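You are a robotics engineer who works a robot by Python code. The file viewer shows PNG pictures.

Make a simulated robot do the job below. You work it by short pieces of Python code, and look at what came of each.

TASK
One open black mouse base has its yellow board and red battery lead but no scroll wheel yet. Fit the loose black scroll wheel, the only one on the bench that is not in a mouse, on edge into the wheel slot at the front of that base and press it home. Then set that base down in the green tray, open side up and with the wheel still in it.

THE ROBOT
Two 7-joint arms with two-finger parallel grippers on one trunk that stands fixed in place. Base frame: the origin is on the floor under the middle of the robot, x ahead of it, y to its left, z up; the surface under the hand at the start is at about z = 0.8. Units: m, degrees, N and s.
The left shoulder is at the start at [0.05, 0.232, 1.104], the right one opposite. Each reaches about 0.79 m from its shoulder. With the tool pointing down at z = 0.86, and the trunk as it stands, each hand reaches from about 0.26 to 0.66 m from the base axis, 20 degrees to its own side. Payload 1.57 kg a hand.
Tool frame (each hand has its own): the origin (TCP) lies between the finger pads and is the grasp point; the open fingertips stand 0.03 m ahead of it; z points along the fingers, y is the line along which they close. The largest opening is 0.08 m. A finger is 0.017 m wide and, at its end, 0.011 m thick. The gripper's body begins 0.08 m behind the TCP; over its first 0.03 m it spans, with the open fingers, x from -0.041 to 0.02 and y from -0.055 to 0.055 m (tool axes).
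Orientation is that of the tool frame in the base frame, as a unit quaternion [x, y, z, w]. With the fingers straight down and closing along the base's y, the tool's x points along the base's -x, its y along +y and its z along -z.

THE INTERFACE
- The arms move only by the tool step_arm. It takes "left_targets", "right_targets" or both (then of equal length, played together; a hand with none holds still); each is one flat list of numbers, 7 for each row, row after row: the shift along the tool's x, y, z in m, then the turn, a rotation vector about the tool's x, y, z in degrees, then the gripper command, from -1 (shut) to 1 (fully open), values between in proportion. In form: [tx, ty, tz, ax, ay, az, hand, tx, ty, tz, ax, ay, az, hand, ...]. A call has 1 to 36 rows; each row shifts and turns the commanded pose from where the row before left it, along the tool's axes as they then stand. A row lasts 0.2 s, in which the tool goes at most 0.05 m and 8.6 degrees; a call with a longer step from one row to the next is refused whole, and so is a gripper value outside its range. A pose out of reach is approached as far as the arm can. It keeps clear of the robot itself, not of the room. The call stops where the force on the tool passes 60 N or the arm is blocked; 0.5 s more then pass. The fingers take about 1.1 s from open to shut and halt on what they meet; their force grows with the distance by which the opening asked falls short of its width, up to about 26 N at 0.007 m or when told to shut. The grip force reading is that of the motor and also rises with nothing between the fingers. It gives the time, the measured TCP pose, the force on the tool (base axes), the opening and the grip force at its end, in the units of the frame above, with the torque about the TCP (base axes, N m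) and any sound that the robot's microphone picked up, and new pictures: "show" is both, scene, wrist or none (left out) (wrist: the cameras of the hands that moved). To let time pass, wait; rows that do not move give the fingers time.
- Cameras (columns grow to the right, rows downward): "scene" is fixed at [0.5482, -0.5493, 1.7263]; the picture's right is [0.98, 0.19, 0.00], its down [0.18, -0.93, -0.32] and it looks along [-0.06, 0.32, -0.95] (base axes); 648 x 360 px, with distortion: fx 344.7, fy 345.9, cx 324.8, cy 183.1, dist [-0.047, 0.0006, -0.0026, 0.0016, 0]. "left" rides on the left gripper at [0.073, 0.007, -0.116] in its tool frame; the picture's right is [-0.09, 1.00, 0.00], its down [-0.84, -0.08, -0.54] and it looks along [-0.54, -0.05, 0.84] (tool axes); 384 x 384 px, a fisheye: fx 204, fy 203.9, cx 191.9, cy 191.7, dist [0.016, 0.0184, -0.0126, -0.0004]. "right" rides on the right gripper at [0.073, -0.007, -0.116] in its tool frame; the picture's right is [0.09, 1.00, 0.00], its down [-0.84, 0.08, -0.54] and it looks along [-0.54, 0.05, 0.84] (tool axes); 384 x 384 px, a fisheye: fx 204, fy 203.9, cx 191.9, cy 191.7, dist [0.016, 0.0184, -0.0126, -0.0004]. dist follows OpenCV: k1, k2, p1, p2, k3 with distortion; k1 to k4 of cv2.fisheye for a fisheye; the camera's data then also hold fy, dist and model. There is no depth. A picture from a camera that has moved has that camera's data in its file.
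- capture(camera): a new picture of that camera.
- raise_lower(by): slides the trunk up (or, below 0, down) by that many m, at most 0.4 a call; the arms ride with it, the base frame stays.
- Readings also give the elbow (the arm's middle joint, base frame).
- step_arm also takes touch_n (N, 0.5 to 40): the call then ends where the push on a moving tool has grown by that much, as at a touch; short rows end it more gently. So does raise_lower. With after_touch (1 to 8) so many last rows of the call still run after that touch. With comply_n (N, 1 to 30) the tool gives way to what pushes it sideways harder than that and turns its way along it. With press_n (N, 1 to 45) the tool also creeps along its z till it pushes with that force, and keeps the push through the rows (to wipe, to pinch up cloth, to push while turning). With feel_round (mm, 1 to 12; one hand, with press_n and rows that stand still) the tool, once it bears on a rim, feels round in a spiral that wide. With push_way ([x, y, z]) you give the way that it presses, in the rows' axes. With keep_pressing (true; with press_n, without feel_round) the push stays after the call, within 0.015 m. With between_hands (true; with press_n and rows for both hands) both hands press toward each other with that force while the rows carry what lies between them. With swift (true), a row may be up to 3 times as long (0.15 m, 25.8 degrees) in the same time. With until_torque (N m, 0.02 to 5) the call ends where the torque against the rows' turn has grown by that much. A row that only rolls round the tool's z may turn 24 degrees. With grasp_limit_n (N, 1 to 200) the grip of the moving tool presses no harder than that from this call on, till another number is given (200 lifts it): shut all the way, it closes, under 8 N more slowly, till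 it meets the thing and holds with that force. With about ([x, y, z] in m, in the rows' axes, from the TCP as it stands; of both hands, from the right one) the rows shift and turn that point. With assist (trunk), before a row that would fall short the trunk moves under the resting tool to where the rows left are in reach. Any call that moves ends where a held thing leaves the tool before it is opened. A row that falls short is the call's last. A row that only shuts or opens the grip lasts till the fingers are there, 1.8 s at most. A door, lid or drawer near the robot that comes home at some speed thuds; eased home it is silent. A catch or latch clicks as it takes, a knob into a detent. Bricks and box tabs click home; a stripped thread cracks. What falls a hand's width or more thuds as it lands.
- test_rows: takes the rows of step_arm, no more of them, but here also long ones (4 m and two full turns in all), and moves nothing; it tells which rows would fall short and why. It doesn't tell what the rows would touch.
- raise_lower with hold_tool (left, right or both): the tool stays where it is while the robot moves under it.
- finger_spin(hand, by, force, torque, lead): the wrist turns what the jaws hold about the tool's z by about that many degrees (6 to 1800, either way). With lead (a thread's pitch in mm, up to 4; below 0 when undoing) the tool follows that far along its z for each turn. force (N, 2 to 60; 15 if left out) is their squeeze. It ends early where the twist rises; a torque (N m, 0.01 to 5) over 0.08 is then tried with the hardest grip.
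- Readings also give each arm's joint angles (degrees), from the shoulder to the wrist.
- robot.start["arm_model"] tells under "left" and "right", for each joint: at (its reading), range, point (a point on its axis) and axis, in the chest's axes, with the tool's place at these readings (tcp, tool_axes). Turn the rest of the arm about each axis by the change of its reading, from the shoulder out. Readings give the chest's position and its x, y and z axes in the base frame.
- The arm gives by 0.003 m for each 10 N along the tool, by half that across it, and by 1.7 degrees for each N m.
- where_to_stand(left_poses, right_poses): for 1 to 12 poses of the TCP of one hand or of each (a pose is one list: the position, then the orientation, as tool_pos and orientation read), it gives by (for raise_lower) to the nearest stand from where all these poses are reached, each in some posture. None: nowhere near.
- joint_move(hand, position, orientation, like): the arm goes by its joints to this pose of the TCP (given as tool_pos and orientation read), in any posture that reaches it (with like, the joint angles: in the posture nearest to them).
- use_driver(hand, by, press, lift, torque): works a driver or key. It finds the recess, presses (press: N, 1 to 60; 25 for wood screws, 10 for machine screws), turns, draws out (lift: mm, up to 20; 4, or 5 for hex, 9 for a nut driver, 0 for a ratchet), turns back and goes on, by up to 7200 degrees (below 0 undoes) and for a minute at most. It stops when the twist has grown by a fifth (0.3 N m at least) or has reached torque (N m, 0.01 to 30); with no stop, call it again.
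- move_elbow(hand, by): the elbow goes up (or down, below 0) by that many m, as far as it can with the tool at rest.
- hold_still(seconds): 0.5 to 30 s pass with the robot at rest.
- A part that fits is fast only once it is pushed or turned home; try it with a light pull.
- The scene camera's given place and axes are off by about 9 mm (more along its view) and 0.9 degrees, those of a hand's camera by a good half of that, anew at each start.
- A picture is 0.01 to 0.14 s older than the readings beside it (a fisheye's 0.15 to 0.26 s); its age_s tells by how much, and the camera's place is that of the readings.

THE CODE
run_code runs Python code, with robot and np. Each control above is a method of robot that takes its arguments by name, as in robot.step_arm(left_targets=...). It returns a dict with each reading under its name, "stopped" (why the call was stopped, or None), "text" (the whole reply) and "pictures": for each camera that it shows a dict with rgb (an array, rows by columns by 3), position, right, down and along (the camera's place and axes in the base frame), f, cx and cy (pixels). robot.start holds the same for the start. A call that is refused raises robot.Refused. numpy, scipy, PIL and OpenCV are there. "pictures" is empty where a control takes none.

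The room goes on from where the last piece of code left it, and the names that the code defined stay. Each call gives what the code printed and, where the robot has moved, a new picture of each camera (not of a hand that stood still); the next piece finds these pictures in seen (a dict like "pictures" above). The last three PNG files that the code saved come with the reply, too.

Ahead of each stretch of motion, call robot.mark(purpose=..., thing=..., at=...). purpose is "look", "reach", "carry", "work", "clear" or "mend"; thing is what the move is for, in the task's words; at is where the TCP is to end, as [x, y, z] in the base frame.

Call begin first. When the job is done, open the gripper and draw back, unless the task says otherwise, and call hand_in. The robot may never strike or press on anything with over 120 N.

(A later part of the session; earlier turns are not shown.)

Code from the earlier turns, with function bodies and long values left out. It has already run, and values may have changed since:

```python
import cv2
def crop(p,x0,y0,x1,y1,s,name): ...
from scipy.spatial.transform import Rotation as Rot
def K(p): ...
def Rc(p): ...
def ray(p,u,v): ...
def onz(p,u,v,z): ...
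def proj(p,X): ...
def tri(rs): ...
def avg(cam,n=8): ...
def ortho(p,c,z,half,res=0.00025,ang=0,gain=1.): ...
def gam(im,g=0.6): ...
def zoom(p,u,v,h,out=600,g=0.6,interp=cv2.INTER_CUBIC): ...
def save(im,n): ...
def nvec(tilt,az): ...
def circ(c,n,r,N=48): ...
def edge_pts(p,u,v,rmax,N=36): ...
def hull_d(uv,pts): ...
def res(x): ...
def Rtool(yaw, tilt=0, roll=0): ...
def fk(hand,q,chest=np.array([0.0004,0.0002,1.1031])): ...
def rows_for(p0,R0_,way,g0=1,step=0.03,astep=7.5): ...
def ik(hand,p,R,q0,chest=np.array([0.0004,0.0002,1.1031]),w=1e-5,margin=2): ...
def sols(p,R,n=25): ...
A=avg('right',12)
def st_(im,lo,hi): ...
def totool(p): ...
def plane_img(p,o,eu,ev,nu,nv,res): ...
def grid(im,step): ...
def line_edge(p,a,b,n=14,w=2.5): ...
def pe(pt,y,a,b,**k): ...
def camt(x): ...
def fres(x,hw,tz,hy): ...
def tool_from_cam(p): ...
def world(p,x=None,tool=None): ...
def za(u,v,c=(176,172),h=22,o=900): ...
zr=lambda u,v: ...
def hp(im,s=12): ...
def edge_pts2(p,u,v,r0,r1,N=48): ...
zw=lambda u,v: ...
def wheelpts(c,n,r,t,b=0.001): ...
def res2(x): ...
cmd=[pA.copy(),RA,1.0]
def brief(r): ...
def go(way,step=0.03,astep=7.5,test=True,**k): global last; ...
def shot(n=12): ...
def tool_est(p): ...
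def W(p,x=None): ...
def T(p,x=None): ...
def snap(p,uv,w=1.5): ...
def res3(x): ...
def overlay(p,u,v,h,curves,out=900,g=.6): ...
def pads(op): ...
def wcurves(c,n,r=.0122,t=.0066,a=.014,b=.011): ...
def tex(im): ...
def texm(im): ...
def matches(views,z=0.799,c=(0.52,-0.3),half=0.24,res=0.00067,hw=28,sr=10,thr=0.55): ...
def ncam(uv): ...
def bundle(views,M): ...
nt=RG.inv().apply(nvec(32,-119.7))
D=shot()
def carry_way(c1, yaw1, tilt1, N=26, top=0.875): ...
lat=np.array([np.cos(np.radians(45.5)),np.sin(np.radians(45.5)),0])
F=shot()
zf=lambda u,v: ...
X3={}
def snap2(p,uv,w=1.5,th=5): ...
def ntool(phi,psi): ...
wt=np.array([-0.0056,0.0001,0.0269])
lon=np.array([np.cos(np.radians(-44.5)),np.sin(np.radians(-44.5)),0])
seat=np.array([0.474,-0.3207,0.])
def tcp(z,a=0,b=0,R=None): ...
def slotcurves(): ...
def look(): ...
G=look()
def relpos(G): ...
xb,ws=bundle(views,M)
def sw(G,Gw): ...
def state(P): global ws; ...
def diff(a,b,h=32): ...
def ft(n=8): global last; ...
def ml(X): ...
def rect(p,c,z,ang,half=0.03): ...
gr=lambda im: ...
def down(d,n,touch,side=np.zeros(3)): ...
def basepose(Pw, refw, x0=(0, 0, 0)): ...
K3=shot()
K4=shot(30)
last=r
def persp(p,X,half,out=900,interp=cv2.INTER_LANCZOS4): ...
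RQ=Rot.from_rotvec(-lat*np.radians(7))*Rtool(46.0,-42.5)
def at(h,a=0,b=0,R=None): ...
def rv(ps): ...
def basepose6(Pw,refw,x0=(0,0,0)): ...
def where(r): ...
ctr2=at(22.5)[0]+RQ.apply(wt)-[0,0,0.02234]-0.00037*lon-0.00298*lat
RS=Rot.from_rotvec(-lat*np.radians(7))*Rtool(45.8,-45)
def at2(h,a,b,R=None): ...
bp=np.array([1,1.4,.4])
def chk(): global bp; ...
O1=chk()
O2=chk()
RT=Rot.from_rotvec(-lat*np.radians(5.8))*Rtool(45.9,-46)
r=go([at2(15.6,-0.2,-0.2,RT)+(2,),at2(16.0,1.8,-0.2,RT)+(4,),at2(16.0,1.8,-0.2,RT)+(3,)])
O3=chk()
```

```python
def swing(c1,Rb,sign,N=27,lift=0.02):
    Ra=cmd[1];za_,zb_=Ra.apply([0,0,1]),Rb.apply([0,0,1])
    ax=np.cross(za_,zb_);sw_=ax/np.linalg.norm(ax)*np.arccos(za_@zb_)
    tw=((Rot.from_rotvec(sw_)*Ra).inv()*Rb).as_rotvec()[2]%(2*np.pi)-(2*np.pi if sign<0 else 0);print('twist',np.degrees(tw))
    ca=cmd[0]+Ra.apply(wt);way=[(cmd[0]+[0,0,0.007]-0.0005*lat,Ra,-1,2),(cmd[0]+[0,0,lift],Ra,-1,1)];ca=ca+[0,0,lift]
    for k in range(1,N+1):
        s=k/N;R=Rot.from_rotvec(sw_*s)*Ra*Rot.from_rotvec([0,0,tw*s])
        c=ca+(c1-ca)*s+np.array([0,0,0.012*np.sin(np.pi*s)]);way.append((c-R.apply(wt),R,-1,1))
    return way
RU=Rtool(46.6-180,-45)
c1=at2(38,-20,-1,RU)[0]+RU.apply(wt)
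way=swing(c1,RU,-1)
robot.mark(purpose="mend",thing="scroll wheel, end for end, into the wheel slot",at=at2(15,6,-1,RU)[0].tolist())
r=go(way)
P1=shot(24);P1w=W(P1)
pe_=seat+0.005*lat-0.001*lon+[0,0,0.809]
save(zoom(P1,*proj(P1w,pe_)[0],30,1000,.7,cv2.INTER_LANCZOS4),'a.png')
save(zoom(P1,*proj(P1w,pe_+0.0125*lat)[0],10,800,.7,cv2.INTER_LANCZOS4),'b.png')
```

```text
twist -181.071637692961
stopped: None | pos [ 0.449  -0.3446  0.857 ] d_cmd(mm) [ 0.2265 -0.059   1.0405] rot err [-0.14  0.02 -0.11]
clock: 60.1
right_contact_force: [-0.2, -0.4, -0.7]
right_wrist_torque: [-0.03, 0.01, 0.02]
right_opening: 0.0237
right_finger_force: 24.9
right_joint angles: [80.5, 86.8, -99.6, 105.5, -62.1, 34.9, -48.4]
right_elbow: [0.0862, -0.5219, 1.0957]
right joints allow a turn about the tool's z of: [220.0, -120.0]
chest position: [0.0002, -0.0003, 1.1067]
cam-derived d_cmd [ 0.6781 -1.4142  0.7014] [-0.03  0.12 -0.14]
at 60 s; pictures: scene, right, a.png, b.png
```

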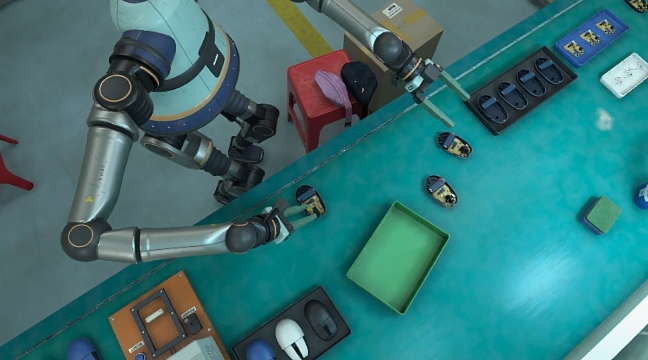

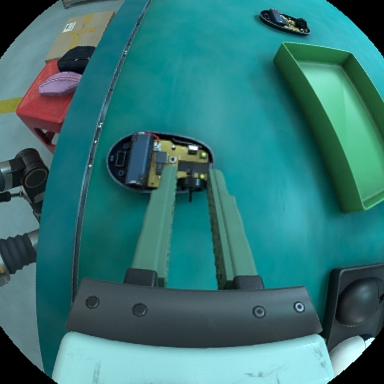

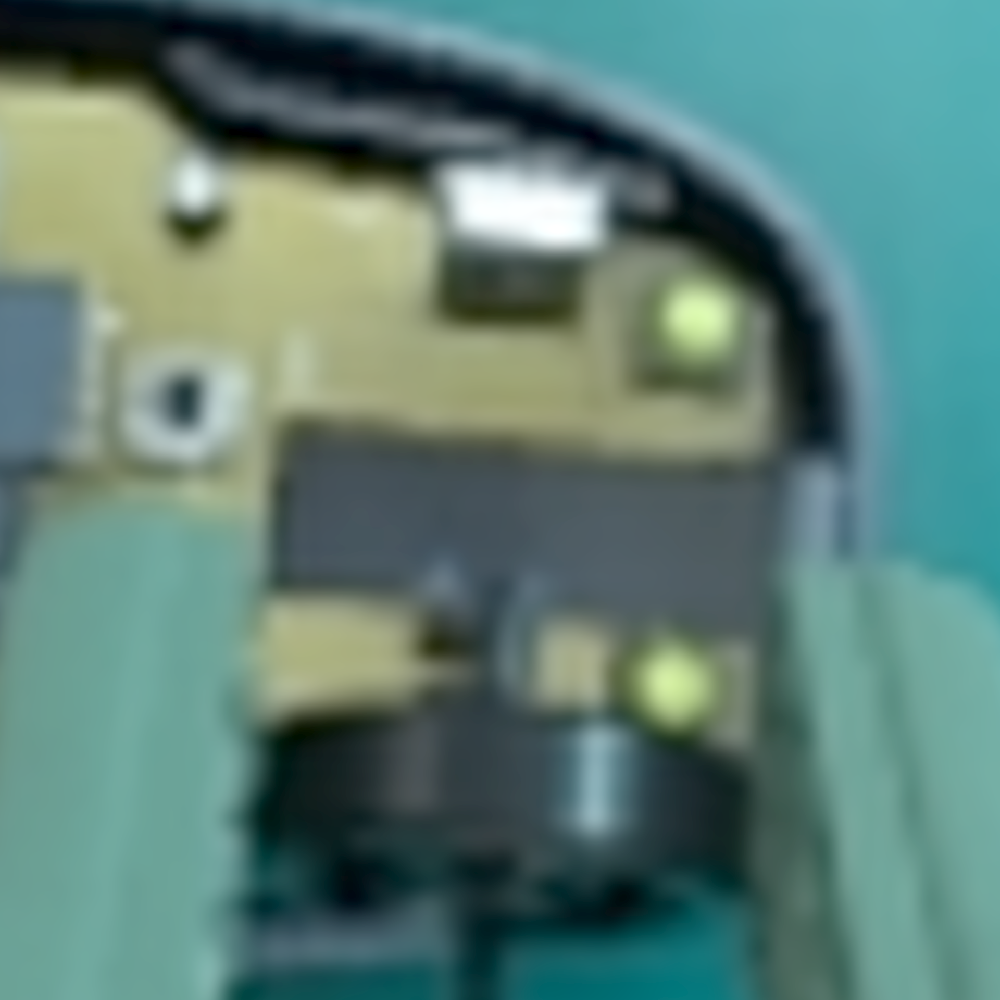

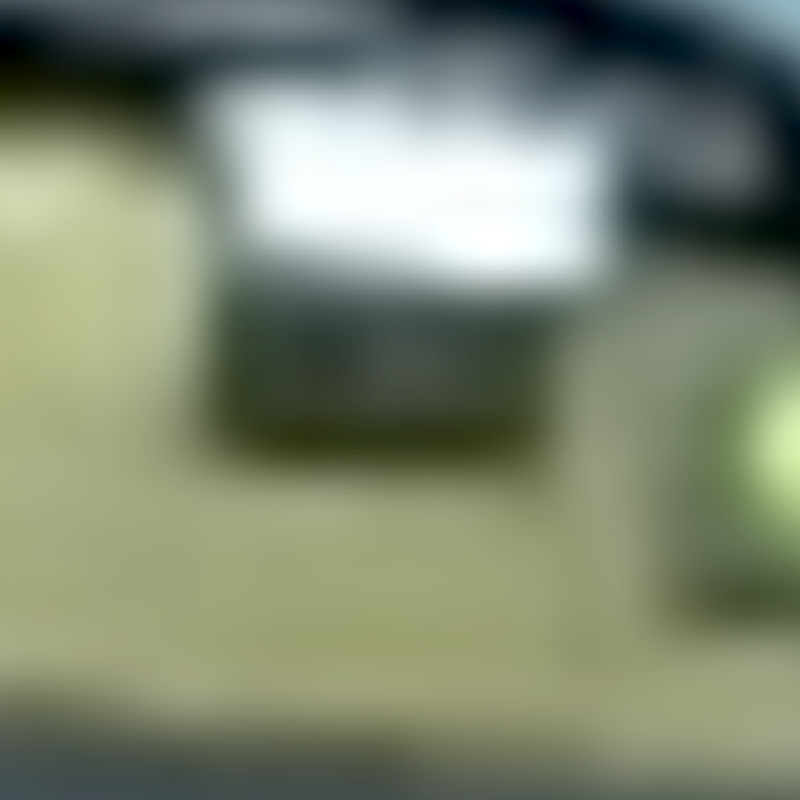

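```python
state(P1);bp=np.array([-0.9,5,1.2]);b=basepose(ws[-1],ws[-2],bp);print(b)
w=ws[-1];t,R=w['tool'];c=t+R.apply(wt)
cP=proj(P1w,pe_)[0];zbench=c[2]-0.0375
for k,uv,h in(('sw enc',(697,318),12),('sw post',(673,686),12),('enc',(521,206),18.8),('slot rear enc',(277,424),5.6),('slot rear post',(268,592),5.6)):
    print(k,ml(onz(w,*za(*uv,cP,30,1000),0.7975+h/1000)))
print([ (k,ml(X3[k])) for k in('sw enc top','sw post top','enc top','slot rear enc','slot rear post')])
print('wheel',ml(c))
save(persp(P1w,[0.835,-0.226,0.812],.045),'a.png')
```

```text
wheel lon,lat -0.32 -19.98 height over bench 35.62 switch shift [[-0.7, 4.77], [-0.75, 5.2]] ref [[-0.86, 0.73], [-0.96, 0.82]]
[ 0.4761  4.5464 -0.5317]
sw enc [10.3392 16.9648 12.    ]
sw post [10.2936 -5.4043 12.    ]
enc [-0.6191 19.8396 18.8   ]
slot rear enc [-13.3448  10.3771   5.6   ]
slot rear post [-12.8893  -0.029    5.6   ]
[('sw enc top', array([11.1368, 12.2073, 12.253 ])), ('sw post top', array([ 11.0407, -10.4081,  11.8056])), ('enc top', array([ 0.1272, 14.2253, 19.4375])), ('slot rear enc', array([-12.2409,   4.6896,   5.9154])), ('slot rear post', array([-12.3389,  -4.97  ,   6.0564]))]
wheel [ -0.3154 -19.978   36.9055]
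at 60 s; pictures: a.png
```

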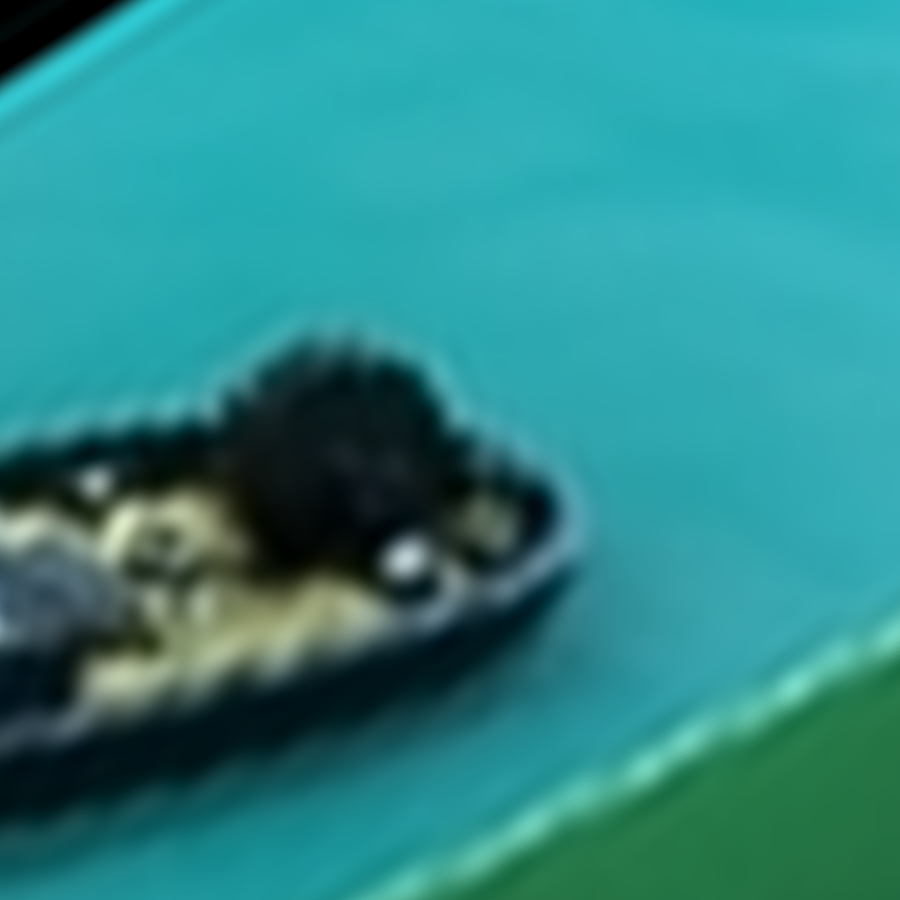

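```python
RV=Rot.from_rotvec(-lat*np.radians(5))*Rtool(46.3-180,-45)
RUV=RU*Rot.from_rotvec((RU.inv()*RV).as_rotvec()/2)
r=go([at2(37,-7,-1.2,RUV)+(1,),at2(33,3,-1.3,RV)+(1,),at2(27,5.4,-1.3,RV)+(1,),at2(23.5,5.4,-1.3,RV)+(1,)])
P2=shot(20);state(P2);w=ws[-1];t,R=w['tool'];print(ml(t+R.apply(wt)))
def rv(ps,o=-.001): save(np.hstack([grid(st_(gam(plane_img(T(p),wt+nt*o,[0,1,0],nt,600,800,.00005),.8),0,190),100) for p in ps]),'b.png')
rv((P1,P2))
```

```text
stopped: None | pos [ 0.4642 -0.3247  0.8428] d_cmd(mm) [-0.6769  0.0552  1.4183] rot err [-0.01 -0.   -0.3 ]
clock: 61.3
right_contact_force: [-0.1, -0.3, 0.2]
right_wrist_torque: [-0.02, 0.0, 0.04]
right_opening: 0.0237
right_finger_force: 25.4
right_joint angles: [79.2, 82.9, -101.0, 107.3, -74.7, 27.5, -38.8]
right_elbow: [0.1067, -0.5254, 1.0923]
right joints allow a turn about the tool's z of: [210.0, -130.0]
chest position: [0.0002, -0.0003, 1.1067]
cam-derived d_cmd [1.205  0.4876 0.5353] [ 0.06 -0.01 -0.25]
wheel lon,lat -0.99 5.71 height over bench 22.05 switch shift [[-1.23, 4.56], [-0.97, 4.98]] ref [[-0.82, 0.72], [-0.88, 0.79]]
[-0.9908  5.7083 23.0969]
at 61 s; pictures: scene, right, b.png
```

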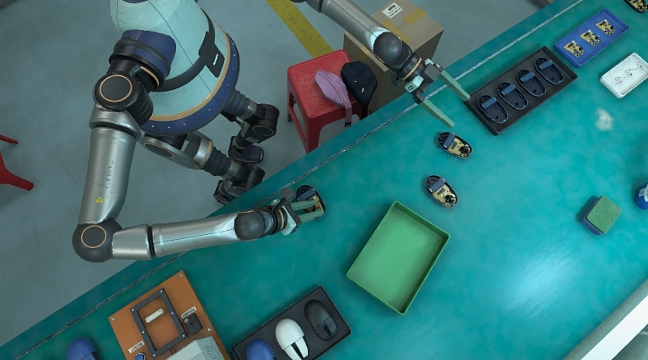

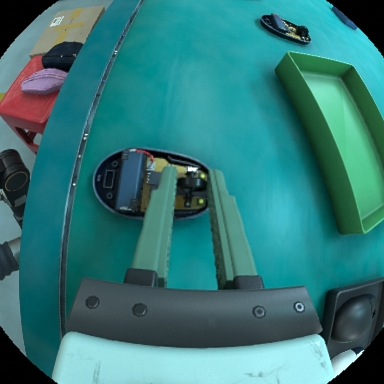

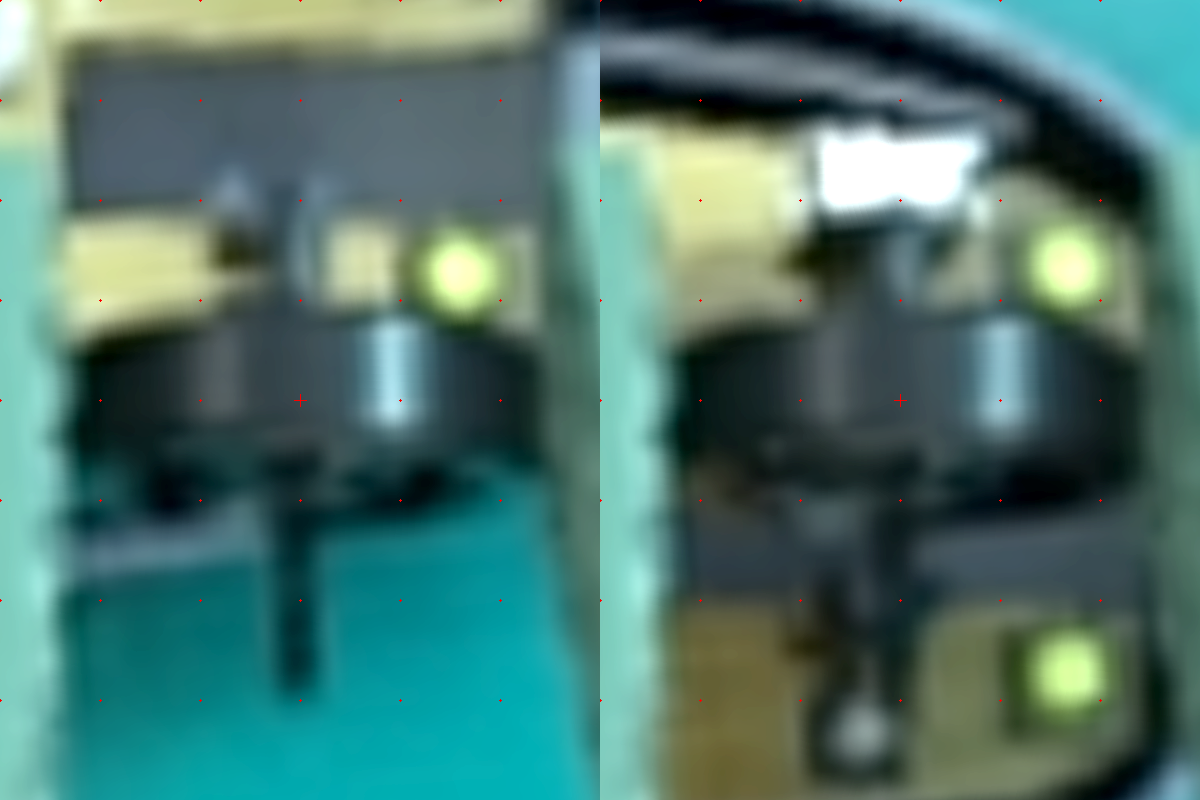

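```python
robot.mark(purpose="work",thing="scroll wheel into the wheel slot",at=at2(15,5.1,-1.3,RV)[0].tolist())
z0=(last['right_tool_pos'][2]+tool_from_cam(P2)[0][2])/2
r=go([at2(21.5,5.0,-1.3,RV)+(1,),at2(13.5,5.2,-1.3,RV)+(8,)],touch_n=3.5)
P3=shot(20)
hc=13.5
if r['stopped']:
    hc=23.5+((r['right_tool_pos'][2]+tool_from_cam(P3)[0][2])/2-z0)*1000;cmd[0]=at2(hc,5.1,-1.3,RV)[0];P3['cmd']=(cmd[0].copy(),RV)
print(hc);state(P3);rv((P2,P3))
```

```text
stopped: stopped in row 9 (right hand): the force on the tool changed by as much as was asked; the commanded pose now lies on the row's line, as far along as the tool got | pos [ 0.4647 -0.326   0.8366] d_cmd(mm) [-0.0367 -1.1021  5.2183] rot err [-0.01 -0.   -0.3 ]
clock: 63.7
right_contact_force: [-0.1, 0.2, 1.2]
right_wrist_torque: [0.04, -0.01, 0.0]
right_opening: 0.0237
right_finger_force: 25.1
right_joint angles: [78.2, 82.5, -101.3, 106.8, -74.3, 26.4, -39.7]
right_elbow: [0.1056, -0.52, 1.0908]
right joints allow a turn about the tool's z of: [210.0, -130.0]
chest position: [0.0002, -0.0003, 1.1067]
stopped in row 9 (right hand): the force on the tool changed by as much as was asked; the commanded pose now lies on the row's line, as far along as the tool got
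cam-derived d_cmd [-0.5289 -1.4386  4.6924] [ 0.07  0.06 -0.21]
17.47851748623478
wheel lon,lat -1.16 4.73 height over bench 14.36 switch shift [[-0.79, 4.72], [-3.12, -0.38]] ref [[-0.66, 0.69], [-0.73, 0.73]]
at 64 s; pictures: scene, right, b.png
```

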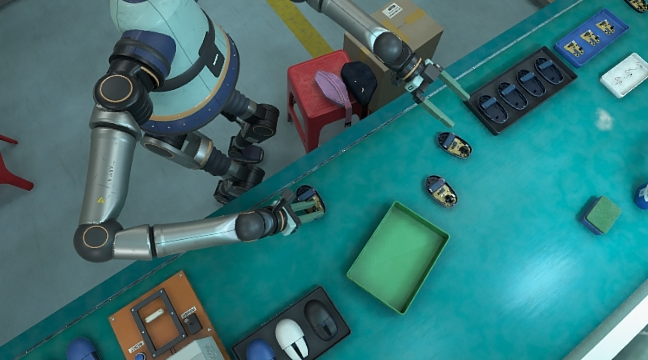

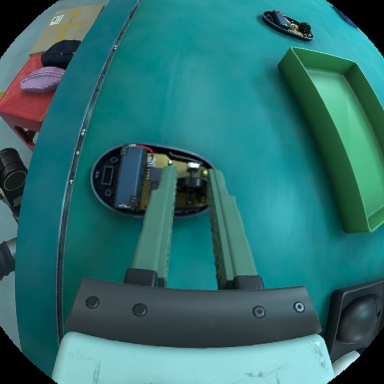

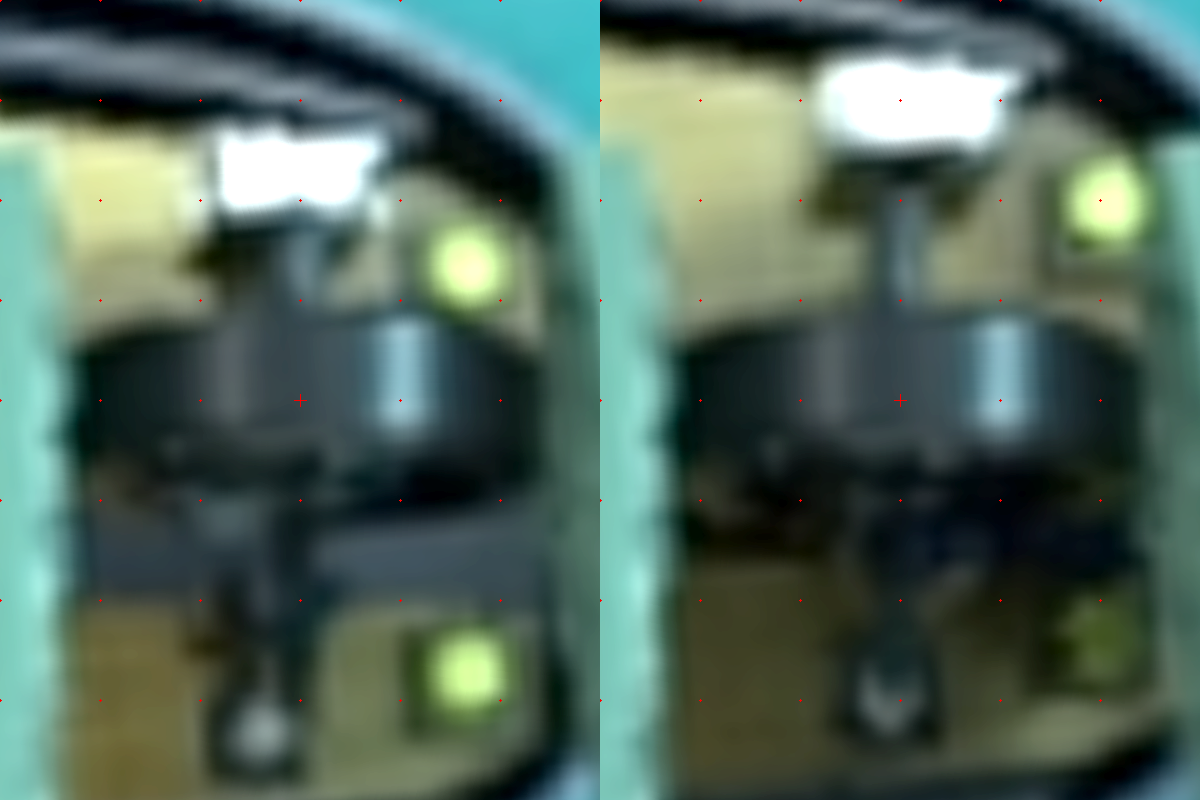

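```python
cmd[0]=at2(15.6,5.15,-1.3,RV)[0];P3['cmd']=(cmd[0].copy(),RV)
robot.mark(purpose="work",thing="press the scroll wheel home",at=at2(15,5.9,-1.3,RV)[0].tolist())
r=go([at2(16.3,5.9,-1.2,RV)+(2,),at2(12.5,5.9,-1.2,RV)+(4,),at2(12.5,5.9,-1.2,RV)+(3,)]);where(r);ft(3)
P4=shot(20);state(P4);rv((P3,P4));diff(P3,P4,28)
```

```text
stopped: None | pos [ 0.4647 -0.3251  0.8347] d_cmd(mm) [-0.5987 -0.6313  4.3183] rot err [ 0.05 -0.25 -0.18]
clock: 65.5
right_contact_force: [-0.8, -1.9, 4.7]
right_mean force: [-1.43, -2.31, 5.33]
right_wrist_torque: [0.06, 0.03, 0.05]
right_opening: 0.0237
right_finger_force: 25.6
right_joint angles: [78.0, 82.4, -101.2, 106.7, -74.1, 26.1, -40.0]
right_elbow: [0.1057, -0.5206, 1.092]
right joints allow a turn about the tool's z of: [210.0, -130.0]
chest position: [-0.0002, -0.0003, 1.1067]
F lon,lat,z 0.6 -2.65 5.33 T at wheel lon,lat 0.002 0.087 contact lat,lon mm 0.4 -16.4
clock 66.4 F lon,lat,z 0.7561907689046394 -2.4815671502144387 5.266666666666667 T [0.04   0.0433 0.0267] sd [0.0163 0.0094 0.0125] [0.2944 0.2449 0.2494] contact lat mm -4.619603480259432 lon mm -16.373365779438966
cam-derived d_cmd [ 0.0301 -1.2822  4.3941] [ 0.05 -0.11 -0.33]
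wheel lon,lat -1.03 5.65 height over bench 13.71 switch shift [[-0.71, 5.29], [-2.04, 0.48]] ref [[-0.73, 0.79], [-0.8, 0.84]]
at 66 s; pictures: scene, b.png, a.png
```

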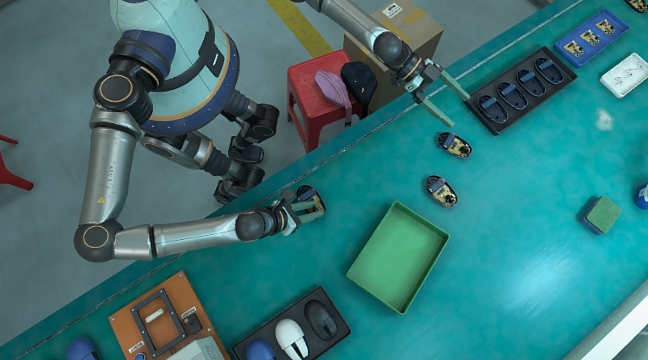

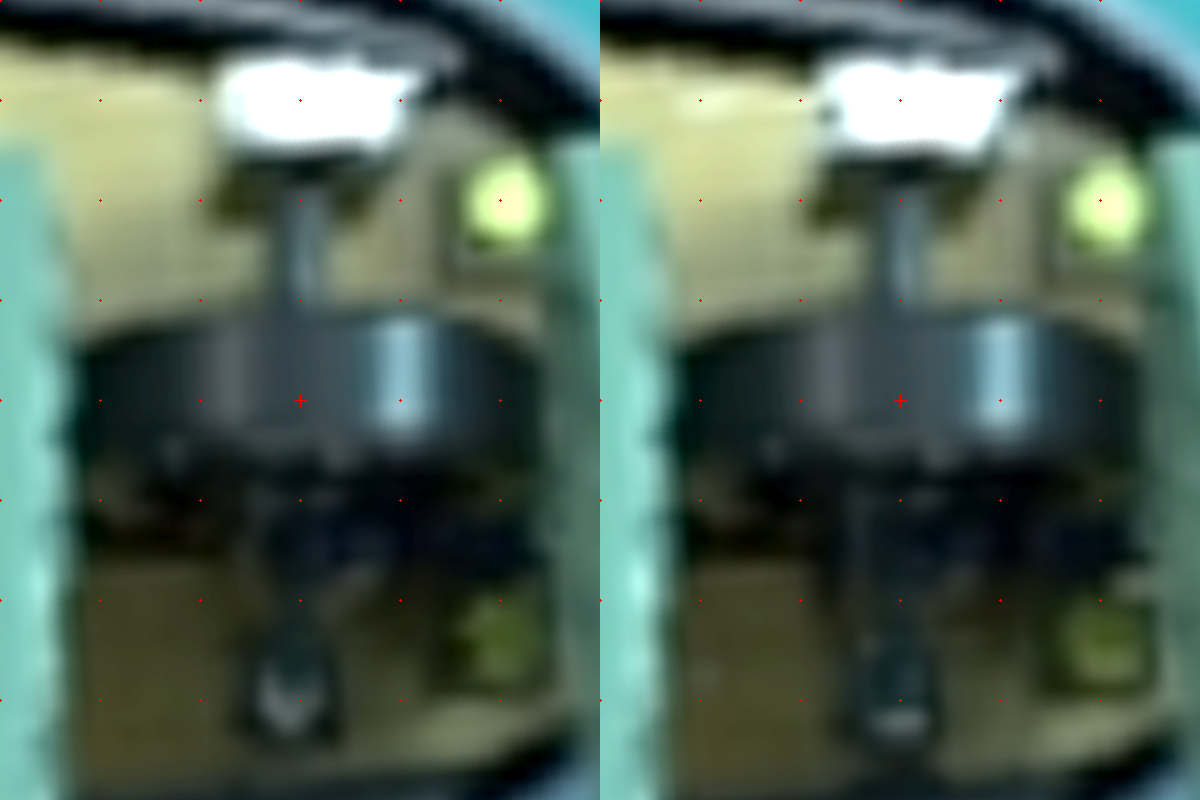

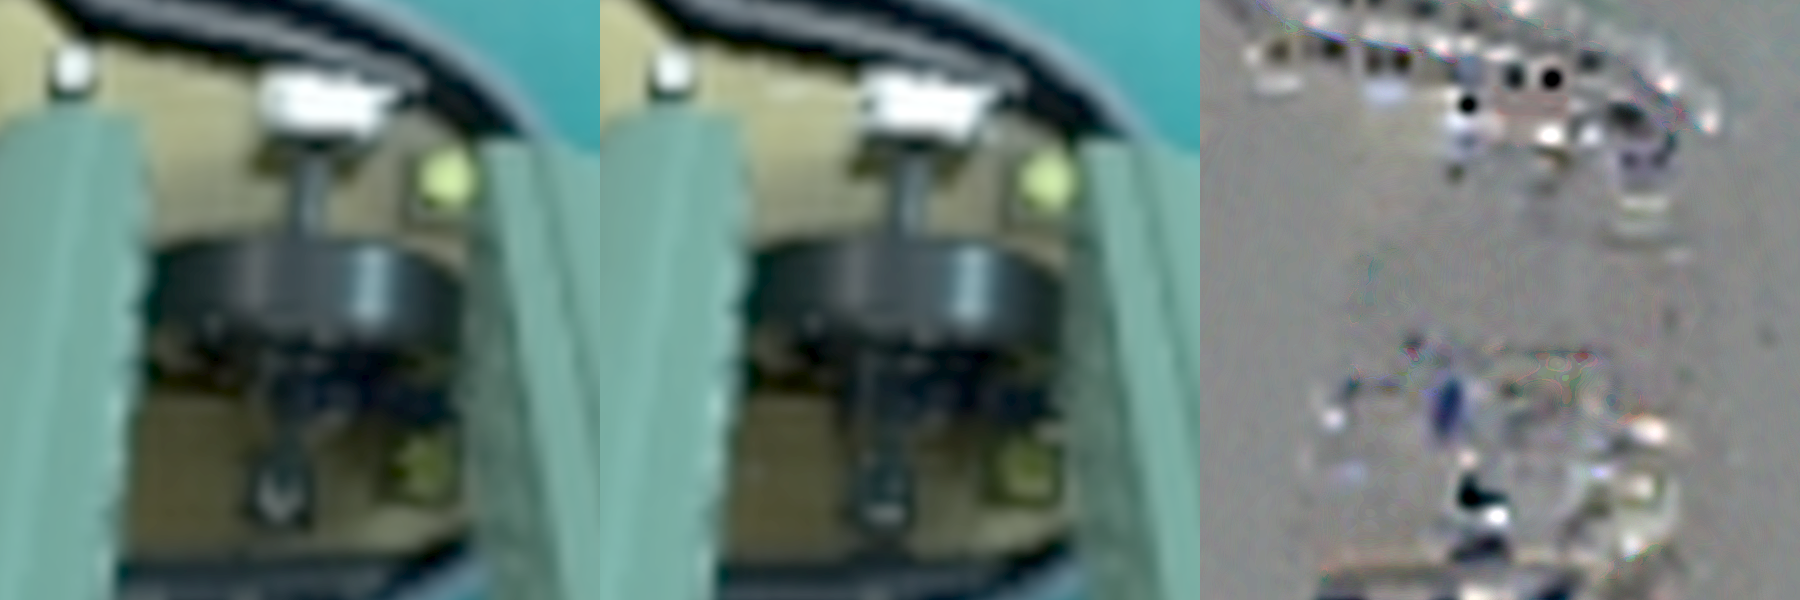

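```python
def g_(w,g,n): return (w[0],w[1],g,n)
robot.mark(purpose="clear",thing="scroll wheel",at=at2(36,5.6,-1.2,RV)[0].tolist())
r=go([g_(at2(15.0,5.7,-1.2,RV),-1,1),g_(at2(15.2,5.7,-1.2,RV),-0.28,1),g_(at2(16.5,5.7,-1.2,RV),-0.28,2),g_(at2(24,5.7,-1.2,RV),-0.28,2),g_(at2(38,5.7,-1.2,RV),-0.28,2)])
Q1=shot(20);state(Q1);rv((P4,Q1))
save(np.hstack([zoom(p,175,185,60,900,.65,cv2.INTER_LANCZOS4) for p in(P4,Q1)]),'a.png')
```

```text
stopped: None | pos [ 0.4634 -0.3255  0.8586] d_cmd(mm) [-1.7585 -0.8886  2.7183] rot err [ 0.08 -0.19 -0.32]
clock: 68.6
right_contact_force: [0.4, -0.3, 0.0]
right_wrist_torque: [0.01, 0.0, -0.01]
right_opening: 0.0286
right_finger_force: 0.1
right_joint angles: [79.9, 84.0, -99.2, 108.5, -75.3, 29.7, -37.4]
right_elbow: [0.1002, -0.5238, 1.0938]
right joints allow a turn about the tool's z of: [210.0, -130.0]
chest position: [0.0002, -0.0003, 1.1067]
heard: pop
cam-derived d_cmd [-1.8378 -0.435   2.0729] [ 0.09 -0.06 -0.31]
wheel lon,lat -1.12 4.46 height over bench 35.13 switch shift [[-2.41, 0.25], [2.23, -0.73]] ref [[-0.87, 0.63], [-0.94, 0.64]]
at 69 s; pictures: scene, right, b.png, a.png
```

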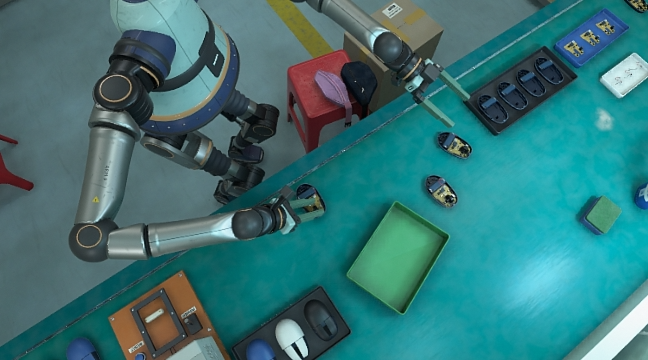

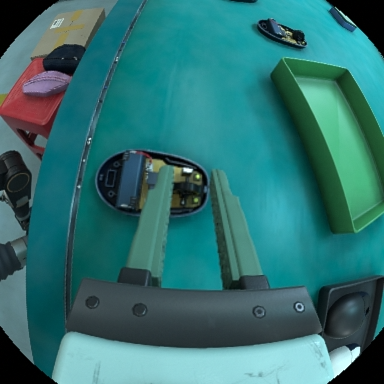

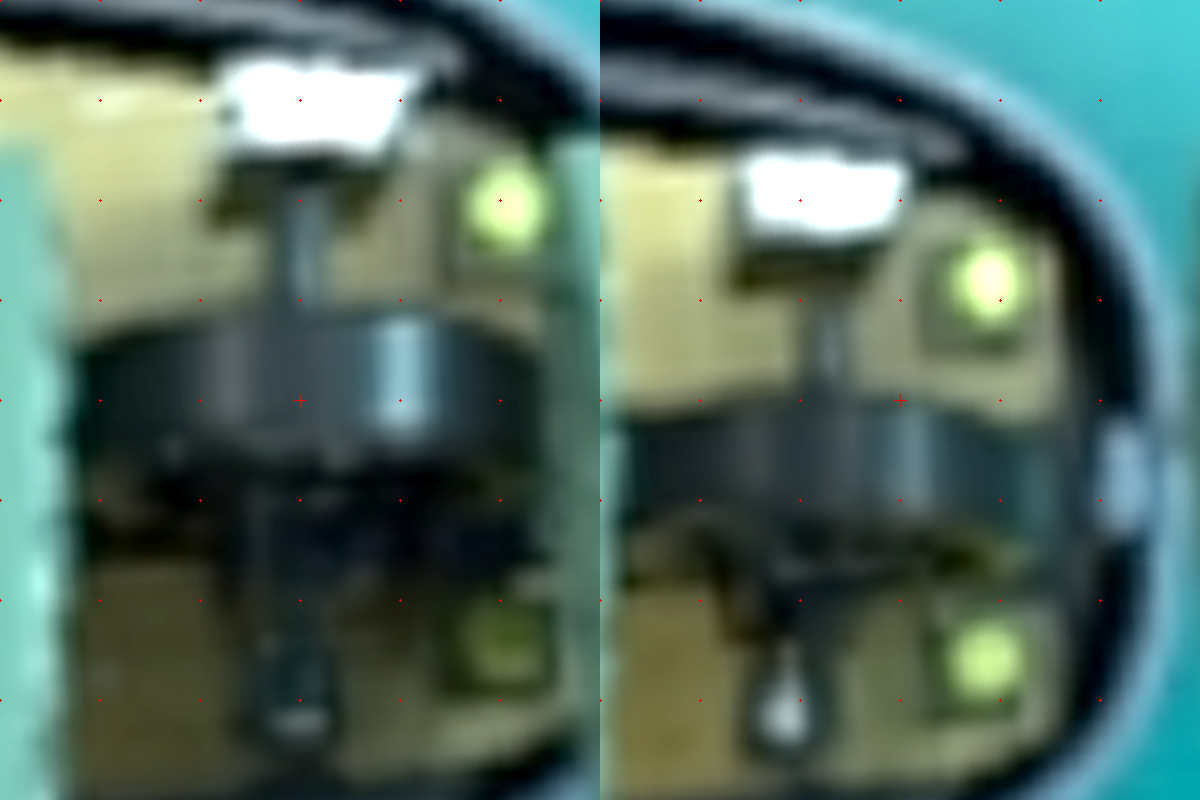

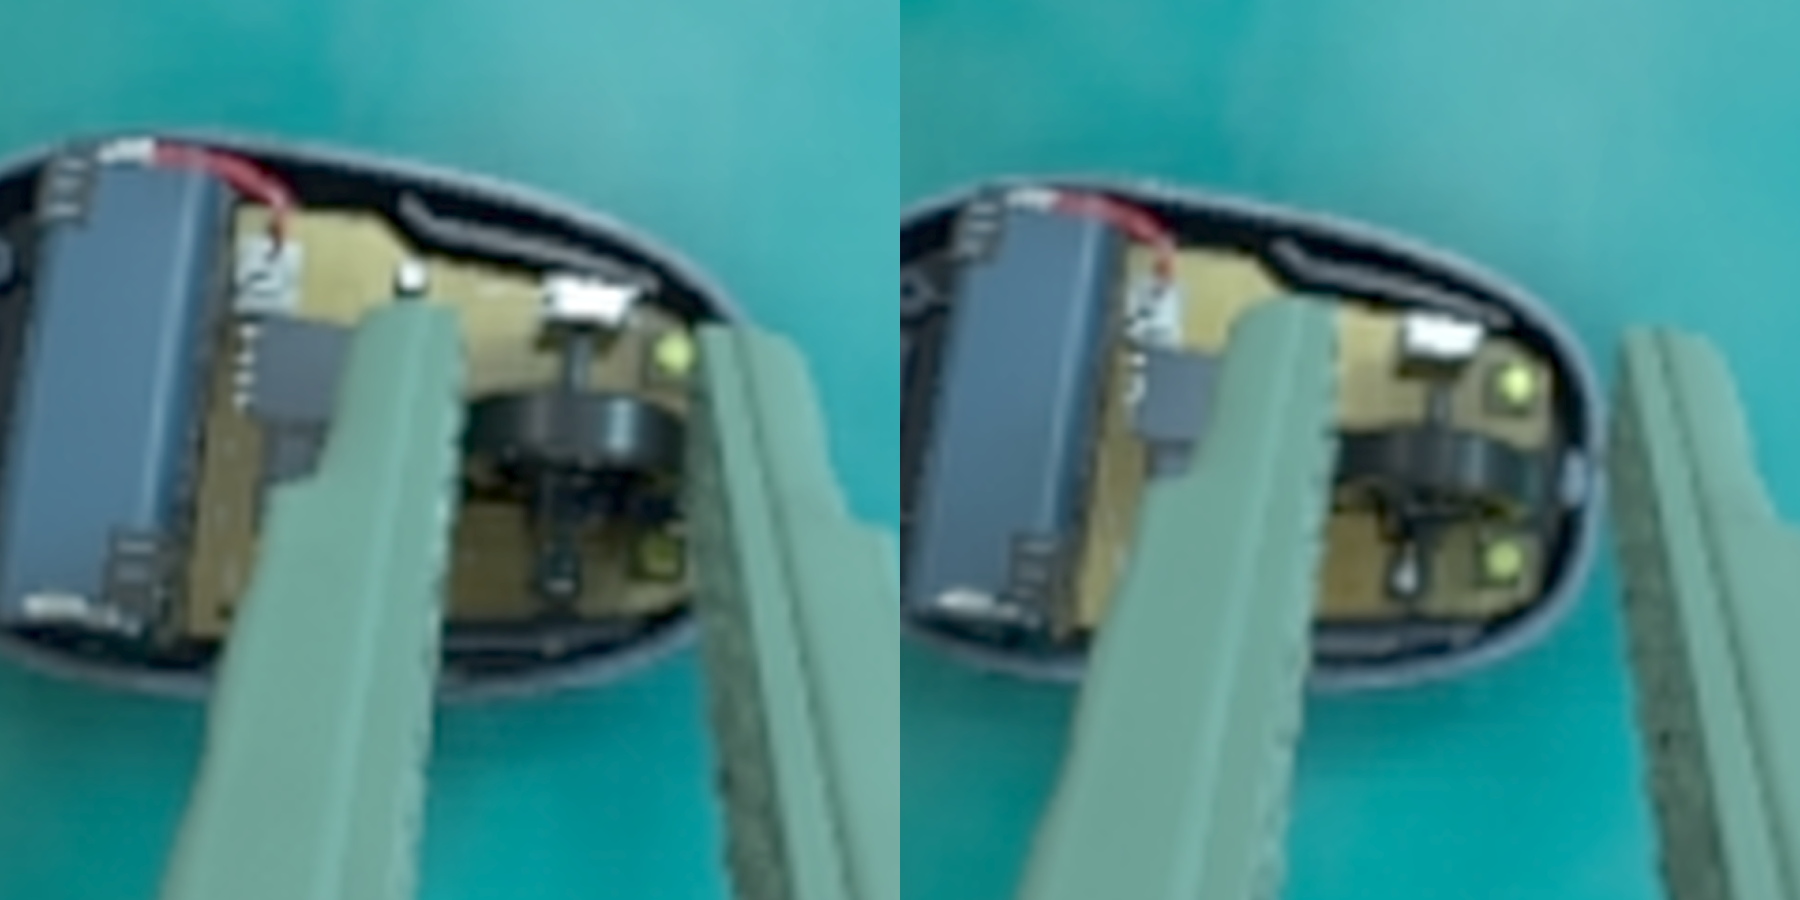

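```python
def stateb(P):
    import io,contextlib
    vs=[A,D,F,G,P2,P];M=matches(vs)
    with contextlib.redirect_stdout(io.StringIO()): x,ws_=bundle(vs,M)
    return ws_[-1],x[9]/1000
def fromrv(P,x,y,o=-.001): return proj(T(P),wt+nt*o+np.array([0,1,0])*(x%600-300)*.00005+nt*(y-400)*.00005)[0]
def mlz(w,zb,uv,h): return ml(onz(w,*uv,zb+h/1000))[:2].round(2)
wQ,zQ=stateb(Q1);wP,zP=stateb(P4)
for nm,P,w,zb_,pts in(('P4',P4,wP,zP,{'sw enc':(507,207,11.6),'sw post':(505,638,11.6),'enc':(312,107,18.7),'button':(297,695,11.5),'top hl':(402,375,25.3),'tip':(300,185,14)}),
                   ('Q1',Q1,wQ,zQ,{'sw enc':(990,280,11.6),'sw post':(987,660,11.6),'enc':(822,192,18.7),'button':(786,712,11.5),'top hl':(912,463,25.3),'tip':(825,290,14)})):
    print(nm,zb_,{k:mlz(w,zb_,fromrv(P,*v[:2]),v[2]).tolist() for k,v in pts.items()})
cc=seat+0.005*lat-0.002*lon
save(np.hstack([grid(st_(gam(ortho(w,cc,z+0.014,0.0225,0.00005,ang=-44.5),.7),0,200),100) for w,z in((wP,zP),(wQ,zQ))]),'a.png')
S2=avg('scene',12);save(np.hstack([zoom(S2,312,204,22,900),zoom(S2,441,190,22,900)]),'b.png')
```

```text
P4 0.7984133196672505 {'sw enc': [9.94, 17.34], 'sw post': [9.73, -5.16], 'enc': [-1.24, 19.64], 'button': [-0.92, -8.3], 'top hl': [2.04, 4.51], 'tip': [-1.15, 17.3]}
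Q1 0.7989240985583101 {'sw enc': [7.46, 18.63], 'sw post': [7.23, -3.73], 'enc': [-3.21, 21.15], 'button': [-4.36, -6.97], 'top hl': [0.87, 4.29], 'tip': [-2.47, 16.99]}
at 69 s; pictures: a.png, b.png
```

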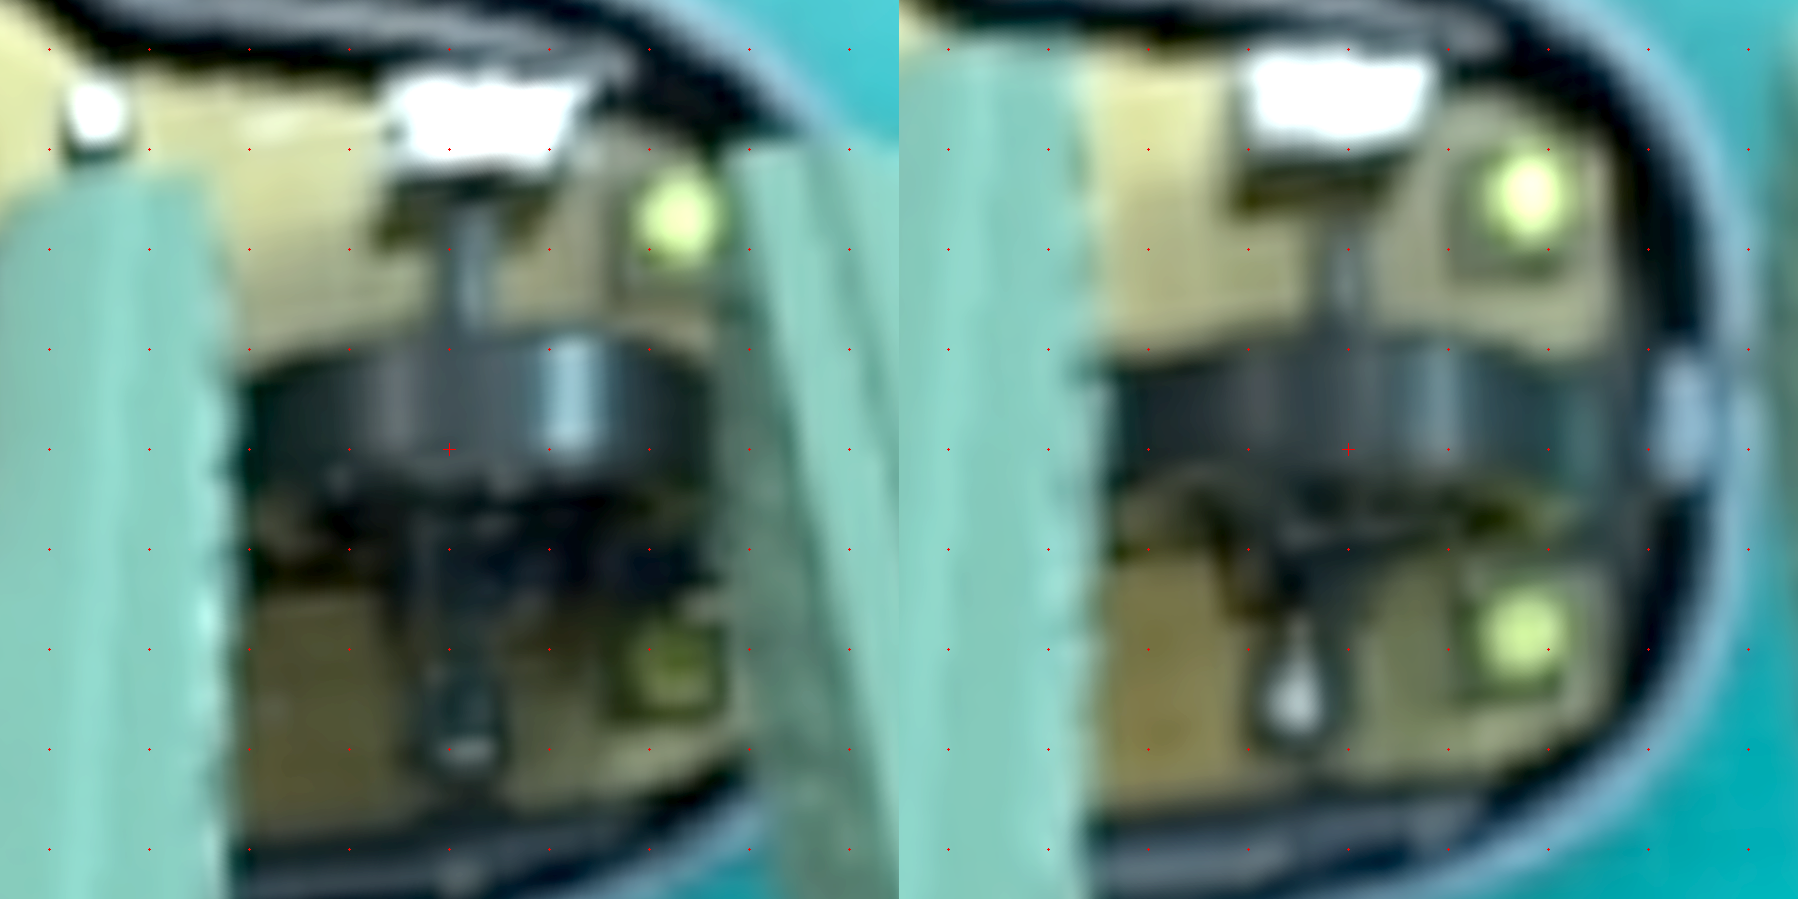

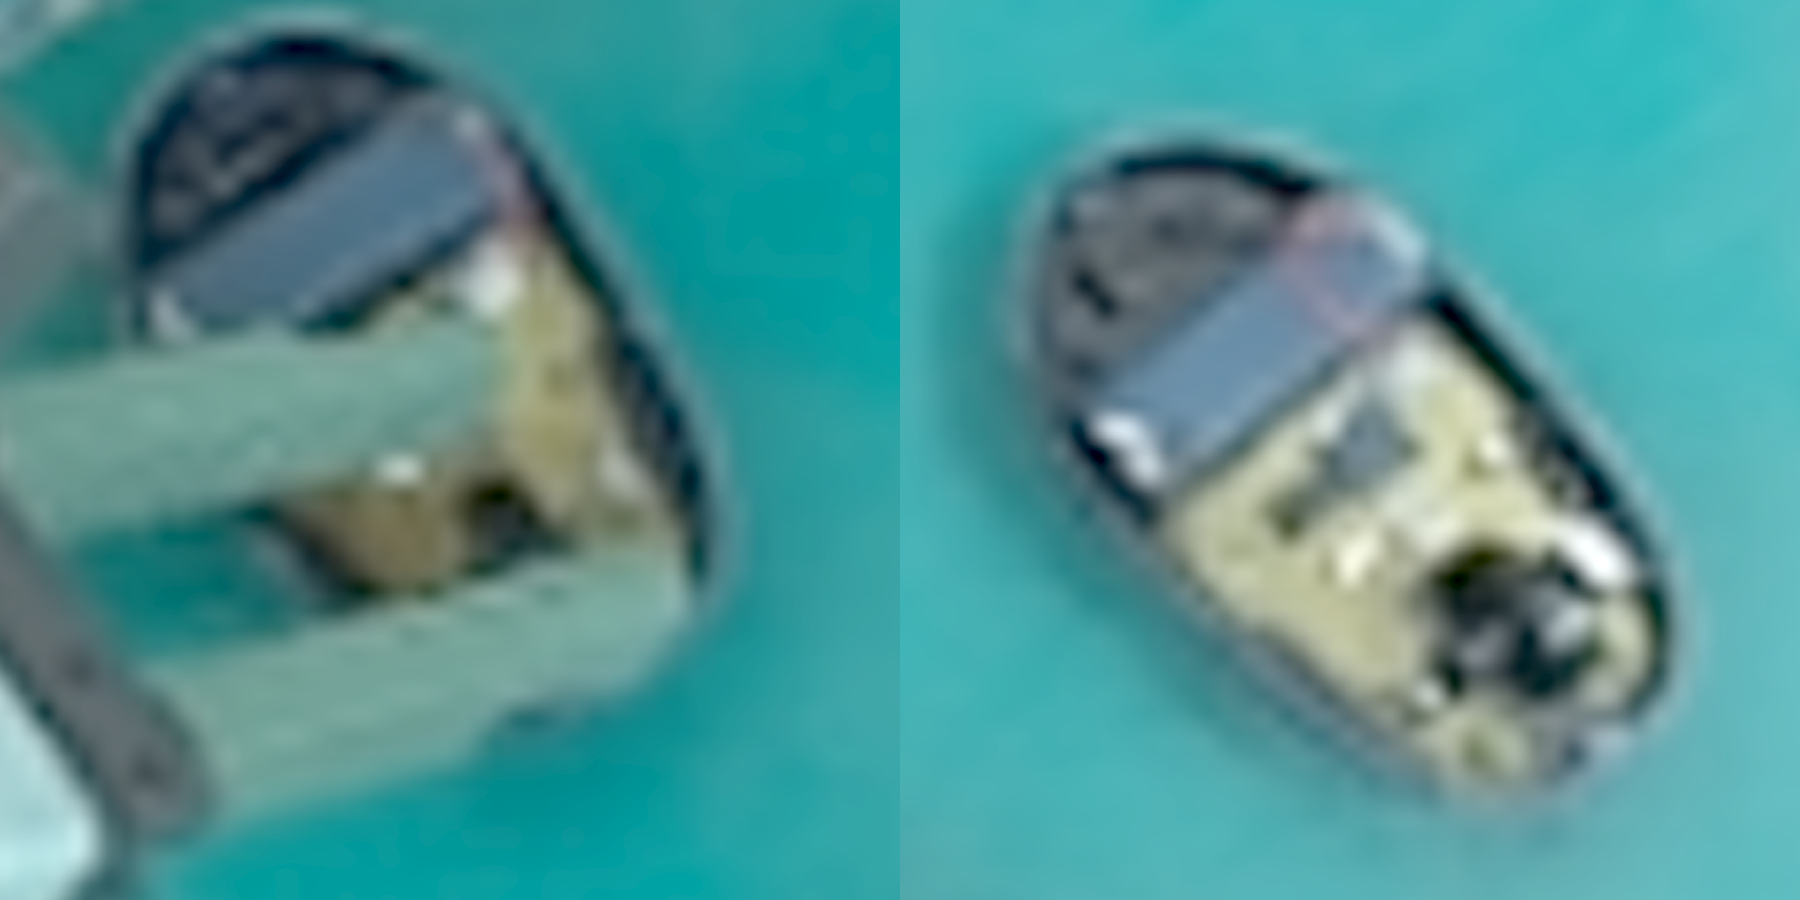

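```python
ftip=np.array([0,0,0.03]);RW=Rtool(-224.5,0)
def at3(h,a,b,g=-1,n=1,R=None):
    R=RW if R is None else R;return (seat+[0,0,0.7985+h/1000]+a/1000*lat+b/1000*lon-R.apply(ftip)-off3,R,g,n)
off3=np.array([0,-0.0005,0.0015])
Ra=cmd[1];ca=cmd[0]+Ra.apply(ftip);cb=at3(34,5.6,-2.3)[0]+RW.apply(ftip);rvv=(Ra.inv()*RW).as_rotvec();N=13;print(np.degrees(np.linalg.norm(rvv)))
way=[]
for k in range(1,N+1):
    s=k/N;R=Ra*Rot.from_rotvec(rvv*s);way.append((ca+(cb-ca)*s+[0,0,0.012*np.sin(np.pi*s)]-R.apply(ftip),R,-0.28-0.22*s,1))
robot.mark(purpose="mend",thing="scroll wheel, by its faces",at=at3(21,5.6,-2.3)[0].tolist())
r=go(way)
Q2=shot(20);wQ2,zQ2=stateb(Q2);t,R=wQ2['tool'];print('tip',ml(t+R.apply(ftip)),'bench',zQ2)
save(zoom(Q2,192,190,60,1000,.65,cv2.INTER_LANCZOS4),'a.png')
save(np.hstack([grid(st_(gam(ortho(w,cc,z+0.014,0.0225,0.00005,ang=-44.5),.7),0,200),100) for w,z in((wQ,zQ),(wQ2,zQ2))]),'b.png')
```

```text
100.95714034414806
stopped: None | pos [ 0.4752 -0.3147  0.8635] d_cmd(mm) [-1.0846 -0.1063  2.5   ] rot err [ 0.02  0.36 -0.17]
clock: 71.7
right_contact_force: [0.1, -0.2, 0.1]
right_wrist_torque: [0.01, 0.02, 0.01]
right_opening: 0.0194
right_finger_force: 0.0
right_joint angles: [89.0, 55.2, -95.1, 90.7, -90.4, 84.2, 80.1]
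right_elbow: [0.2342, -0.4607, 1.1074]
right joints allow a turn about the tool's z of: [90.0, -250.0]
chest position: [0.0, -0.0002, 1.1079]
cam-derived d_cmd [ 0.0629 -0.1753  1.3721] [ 0.13  0.27 -0.31]
tip [-2.353   5.9978 35.296 ] bench 0.7987961103789563
at 72 s; pictures: scene, right, a.png, b.png
```

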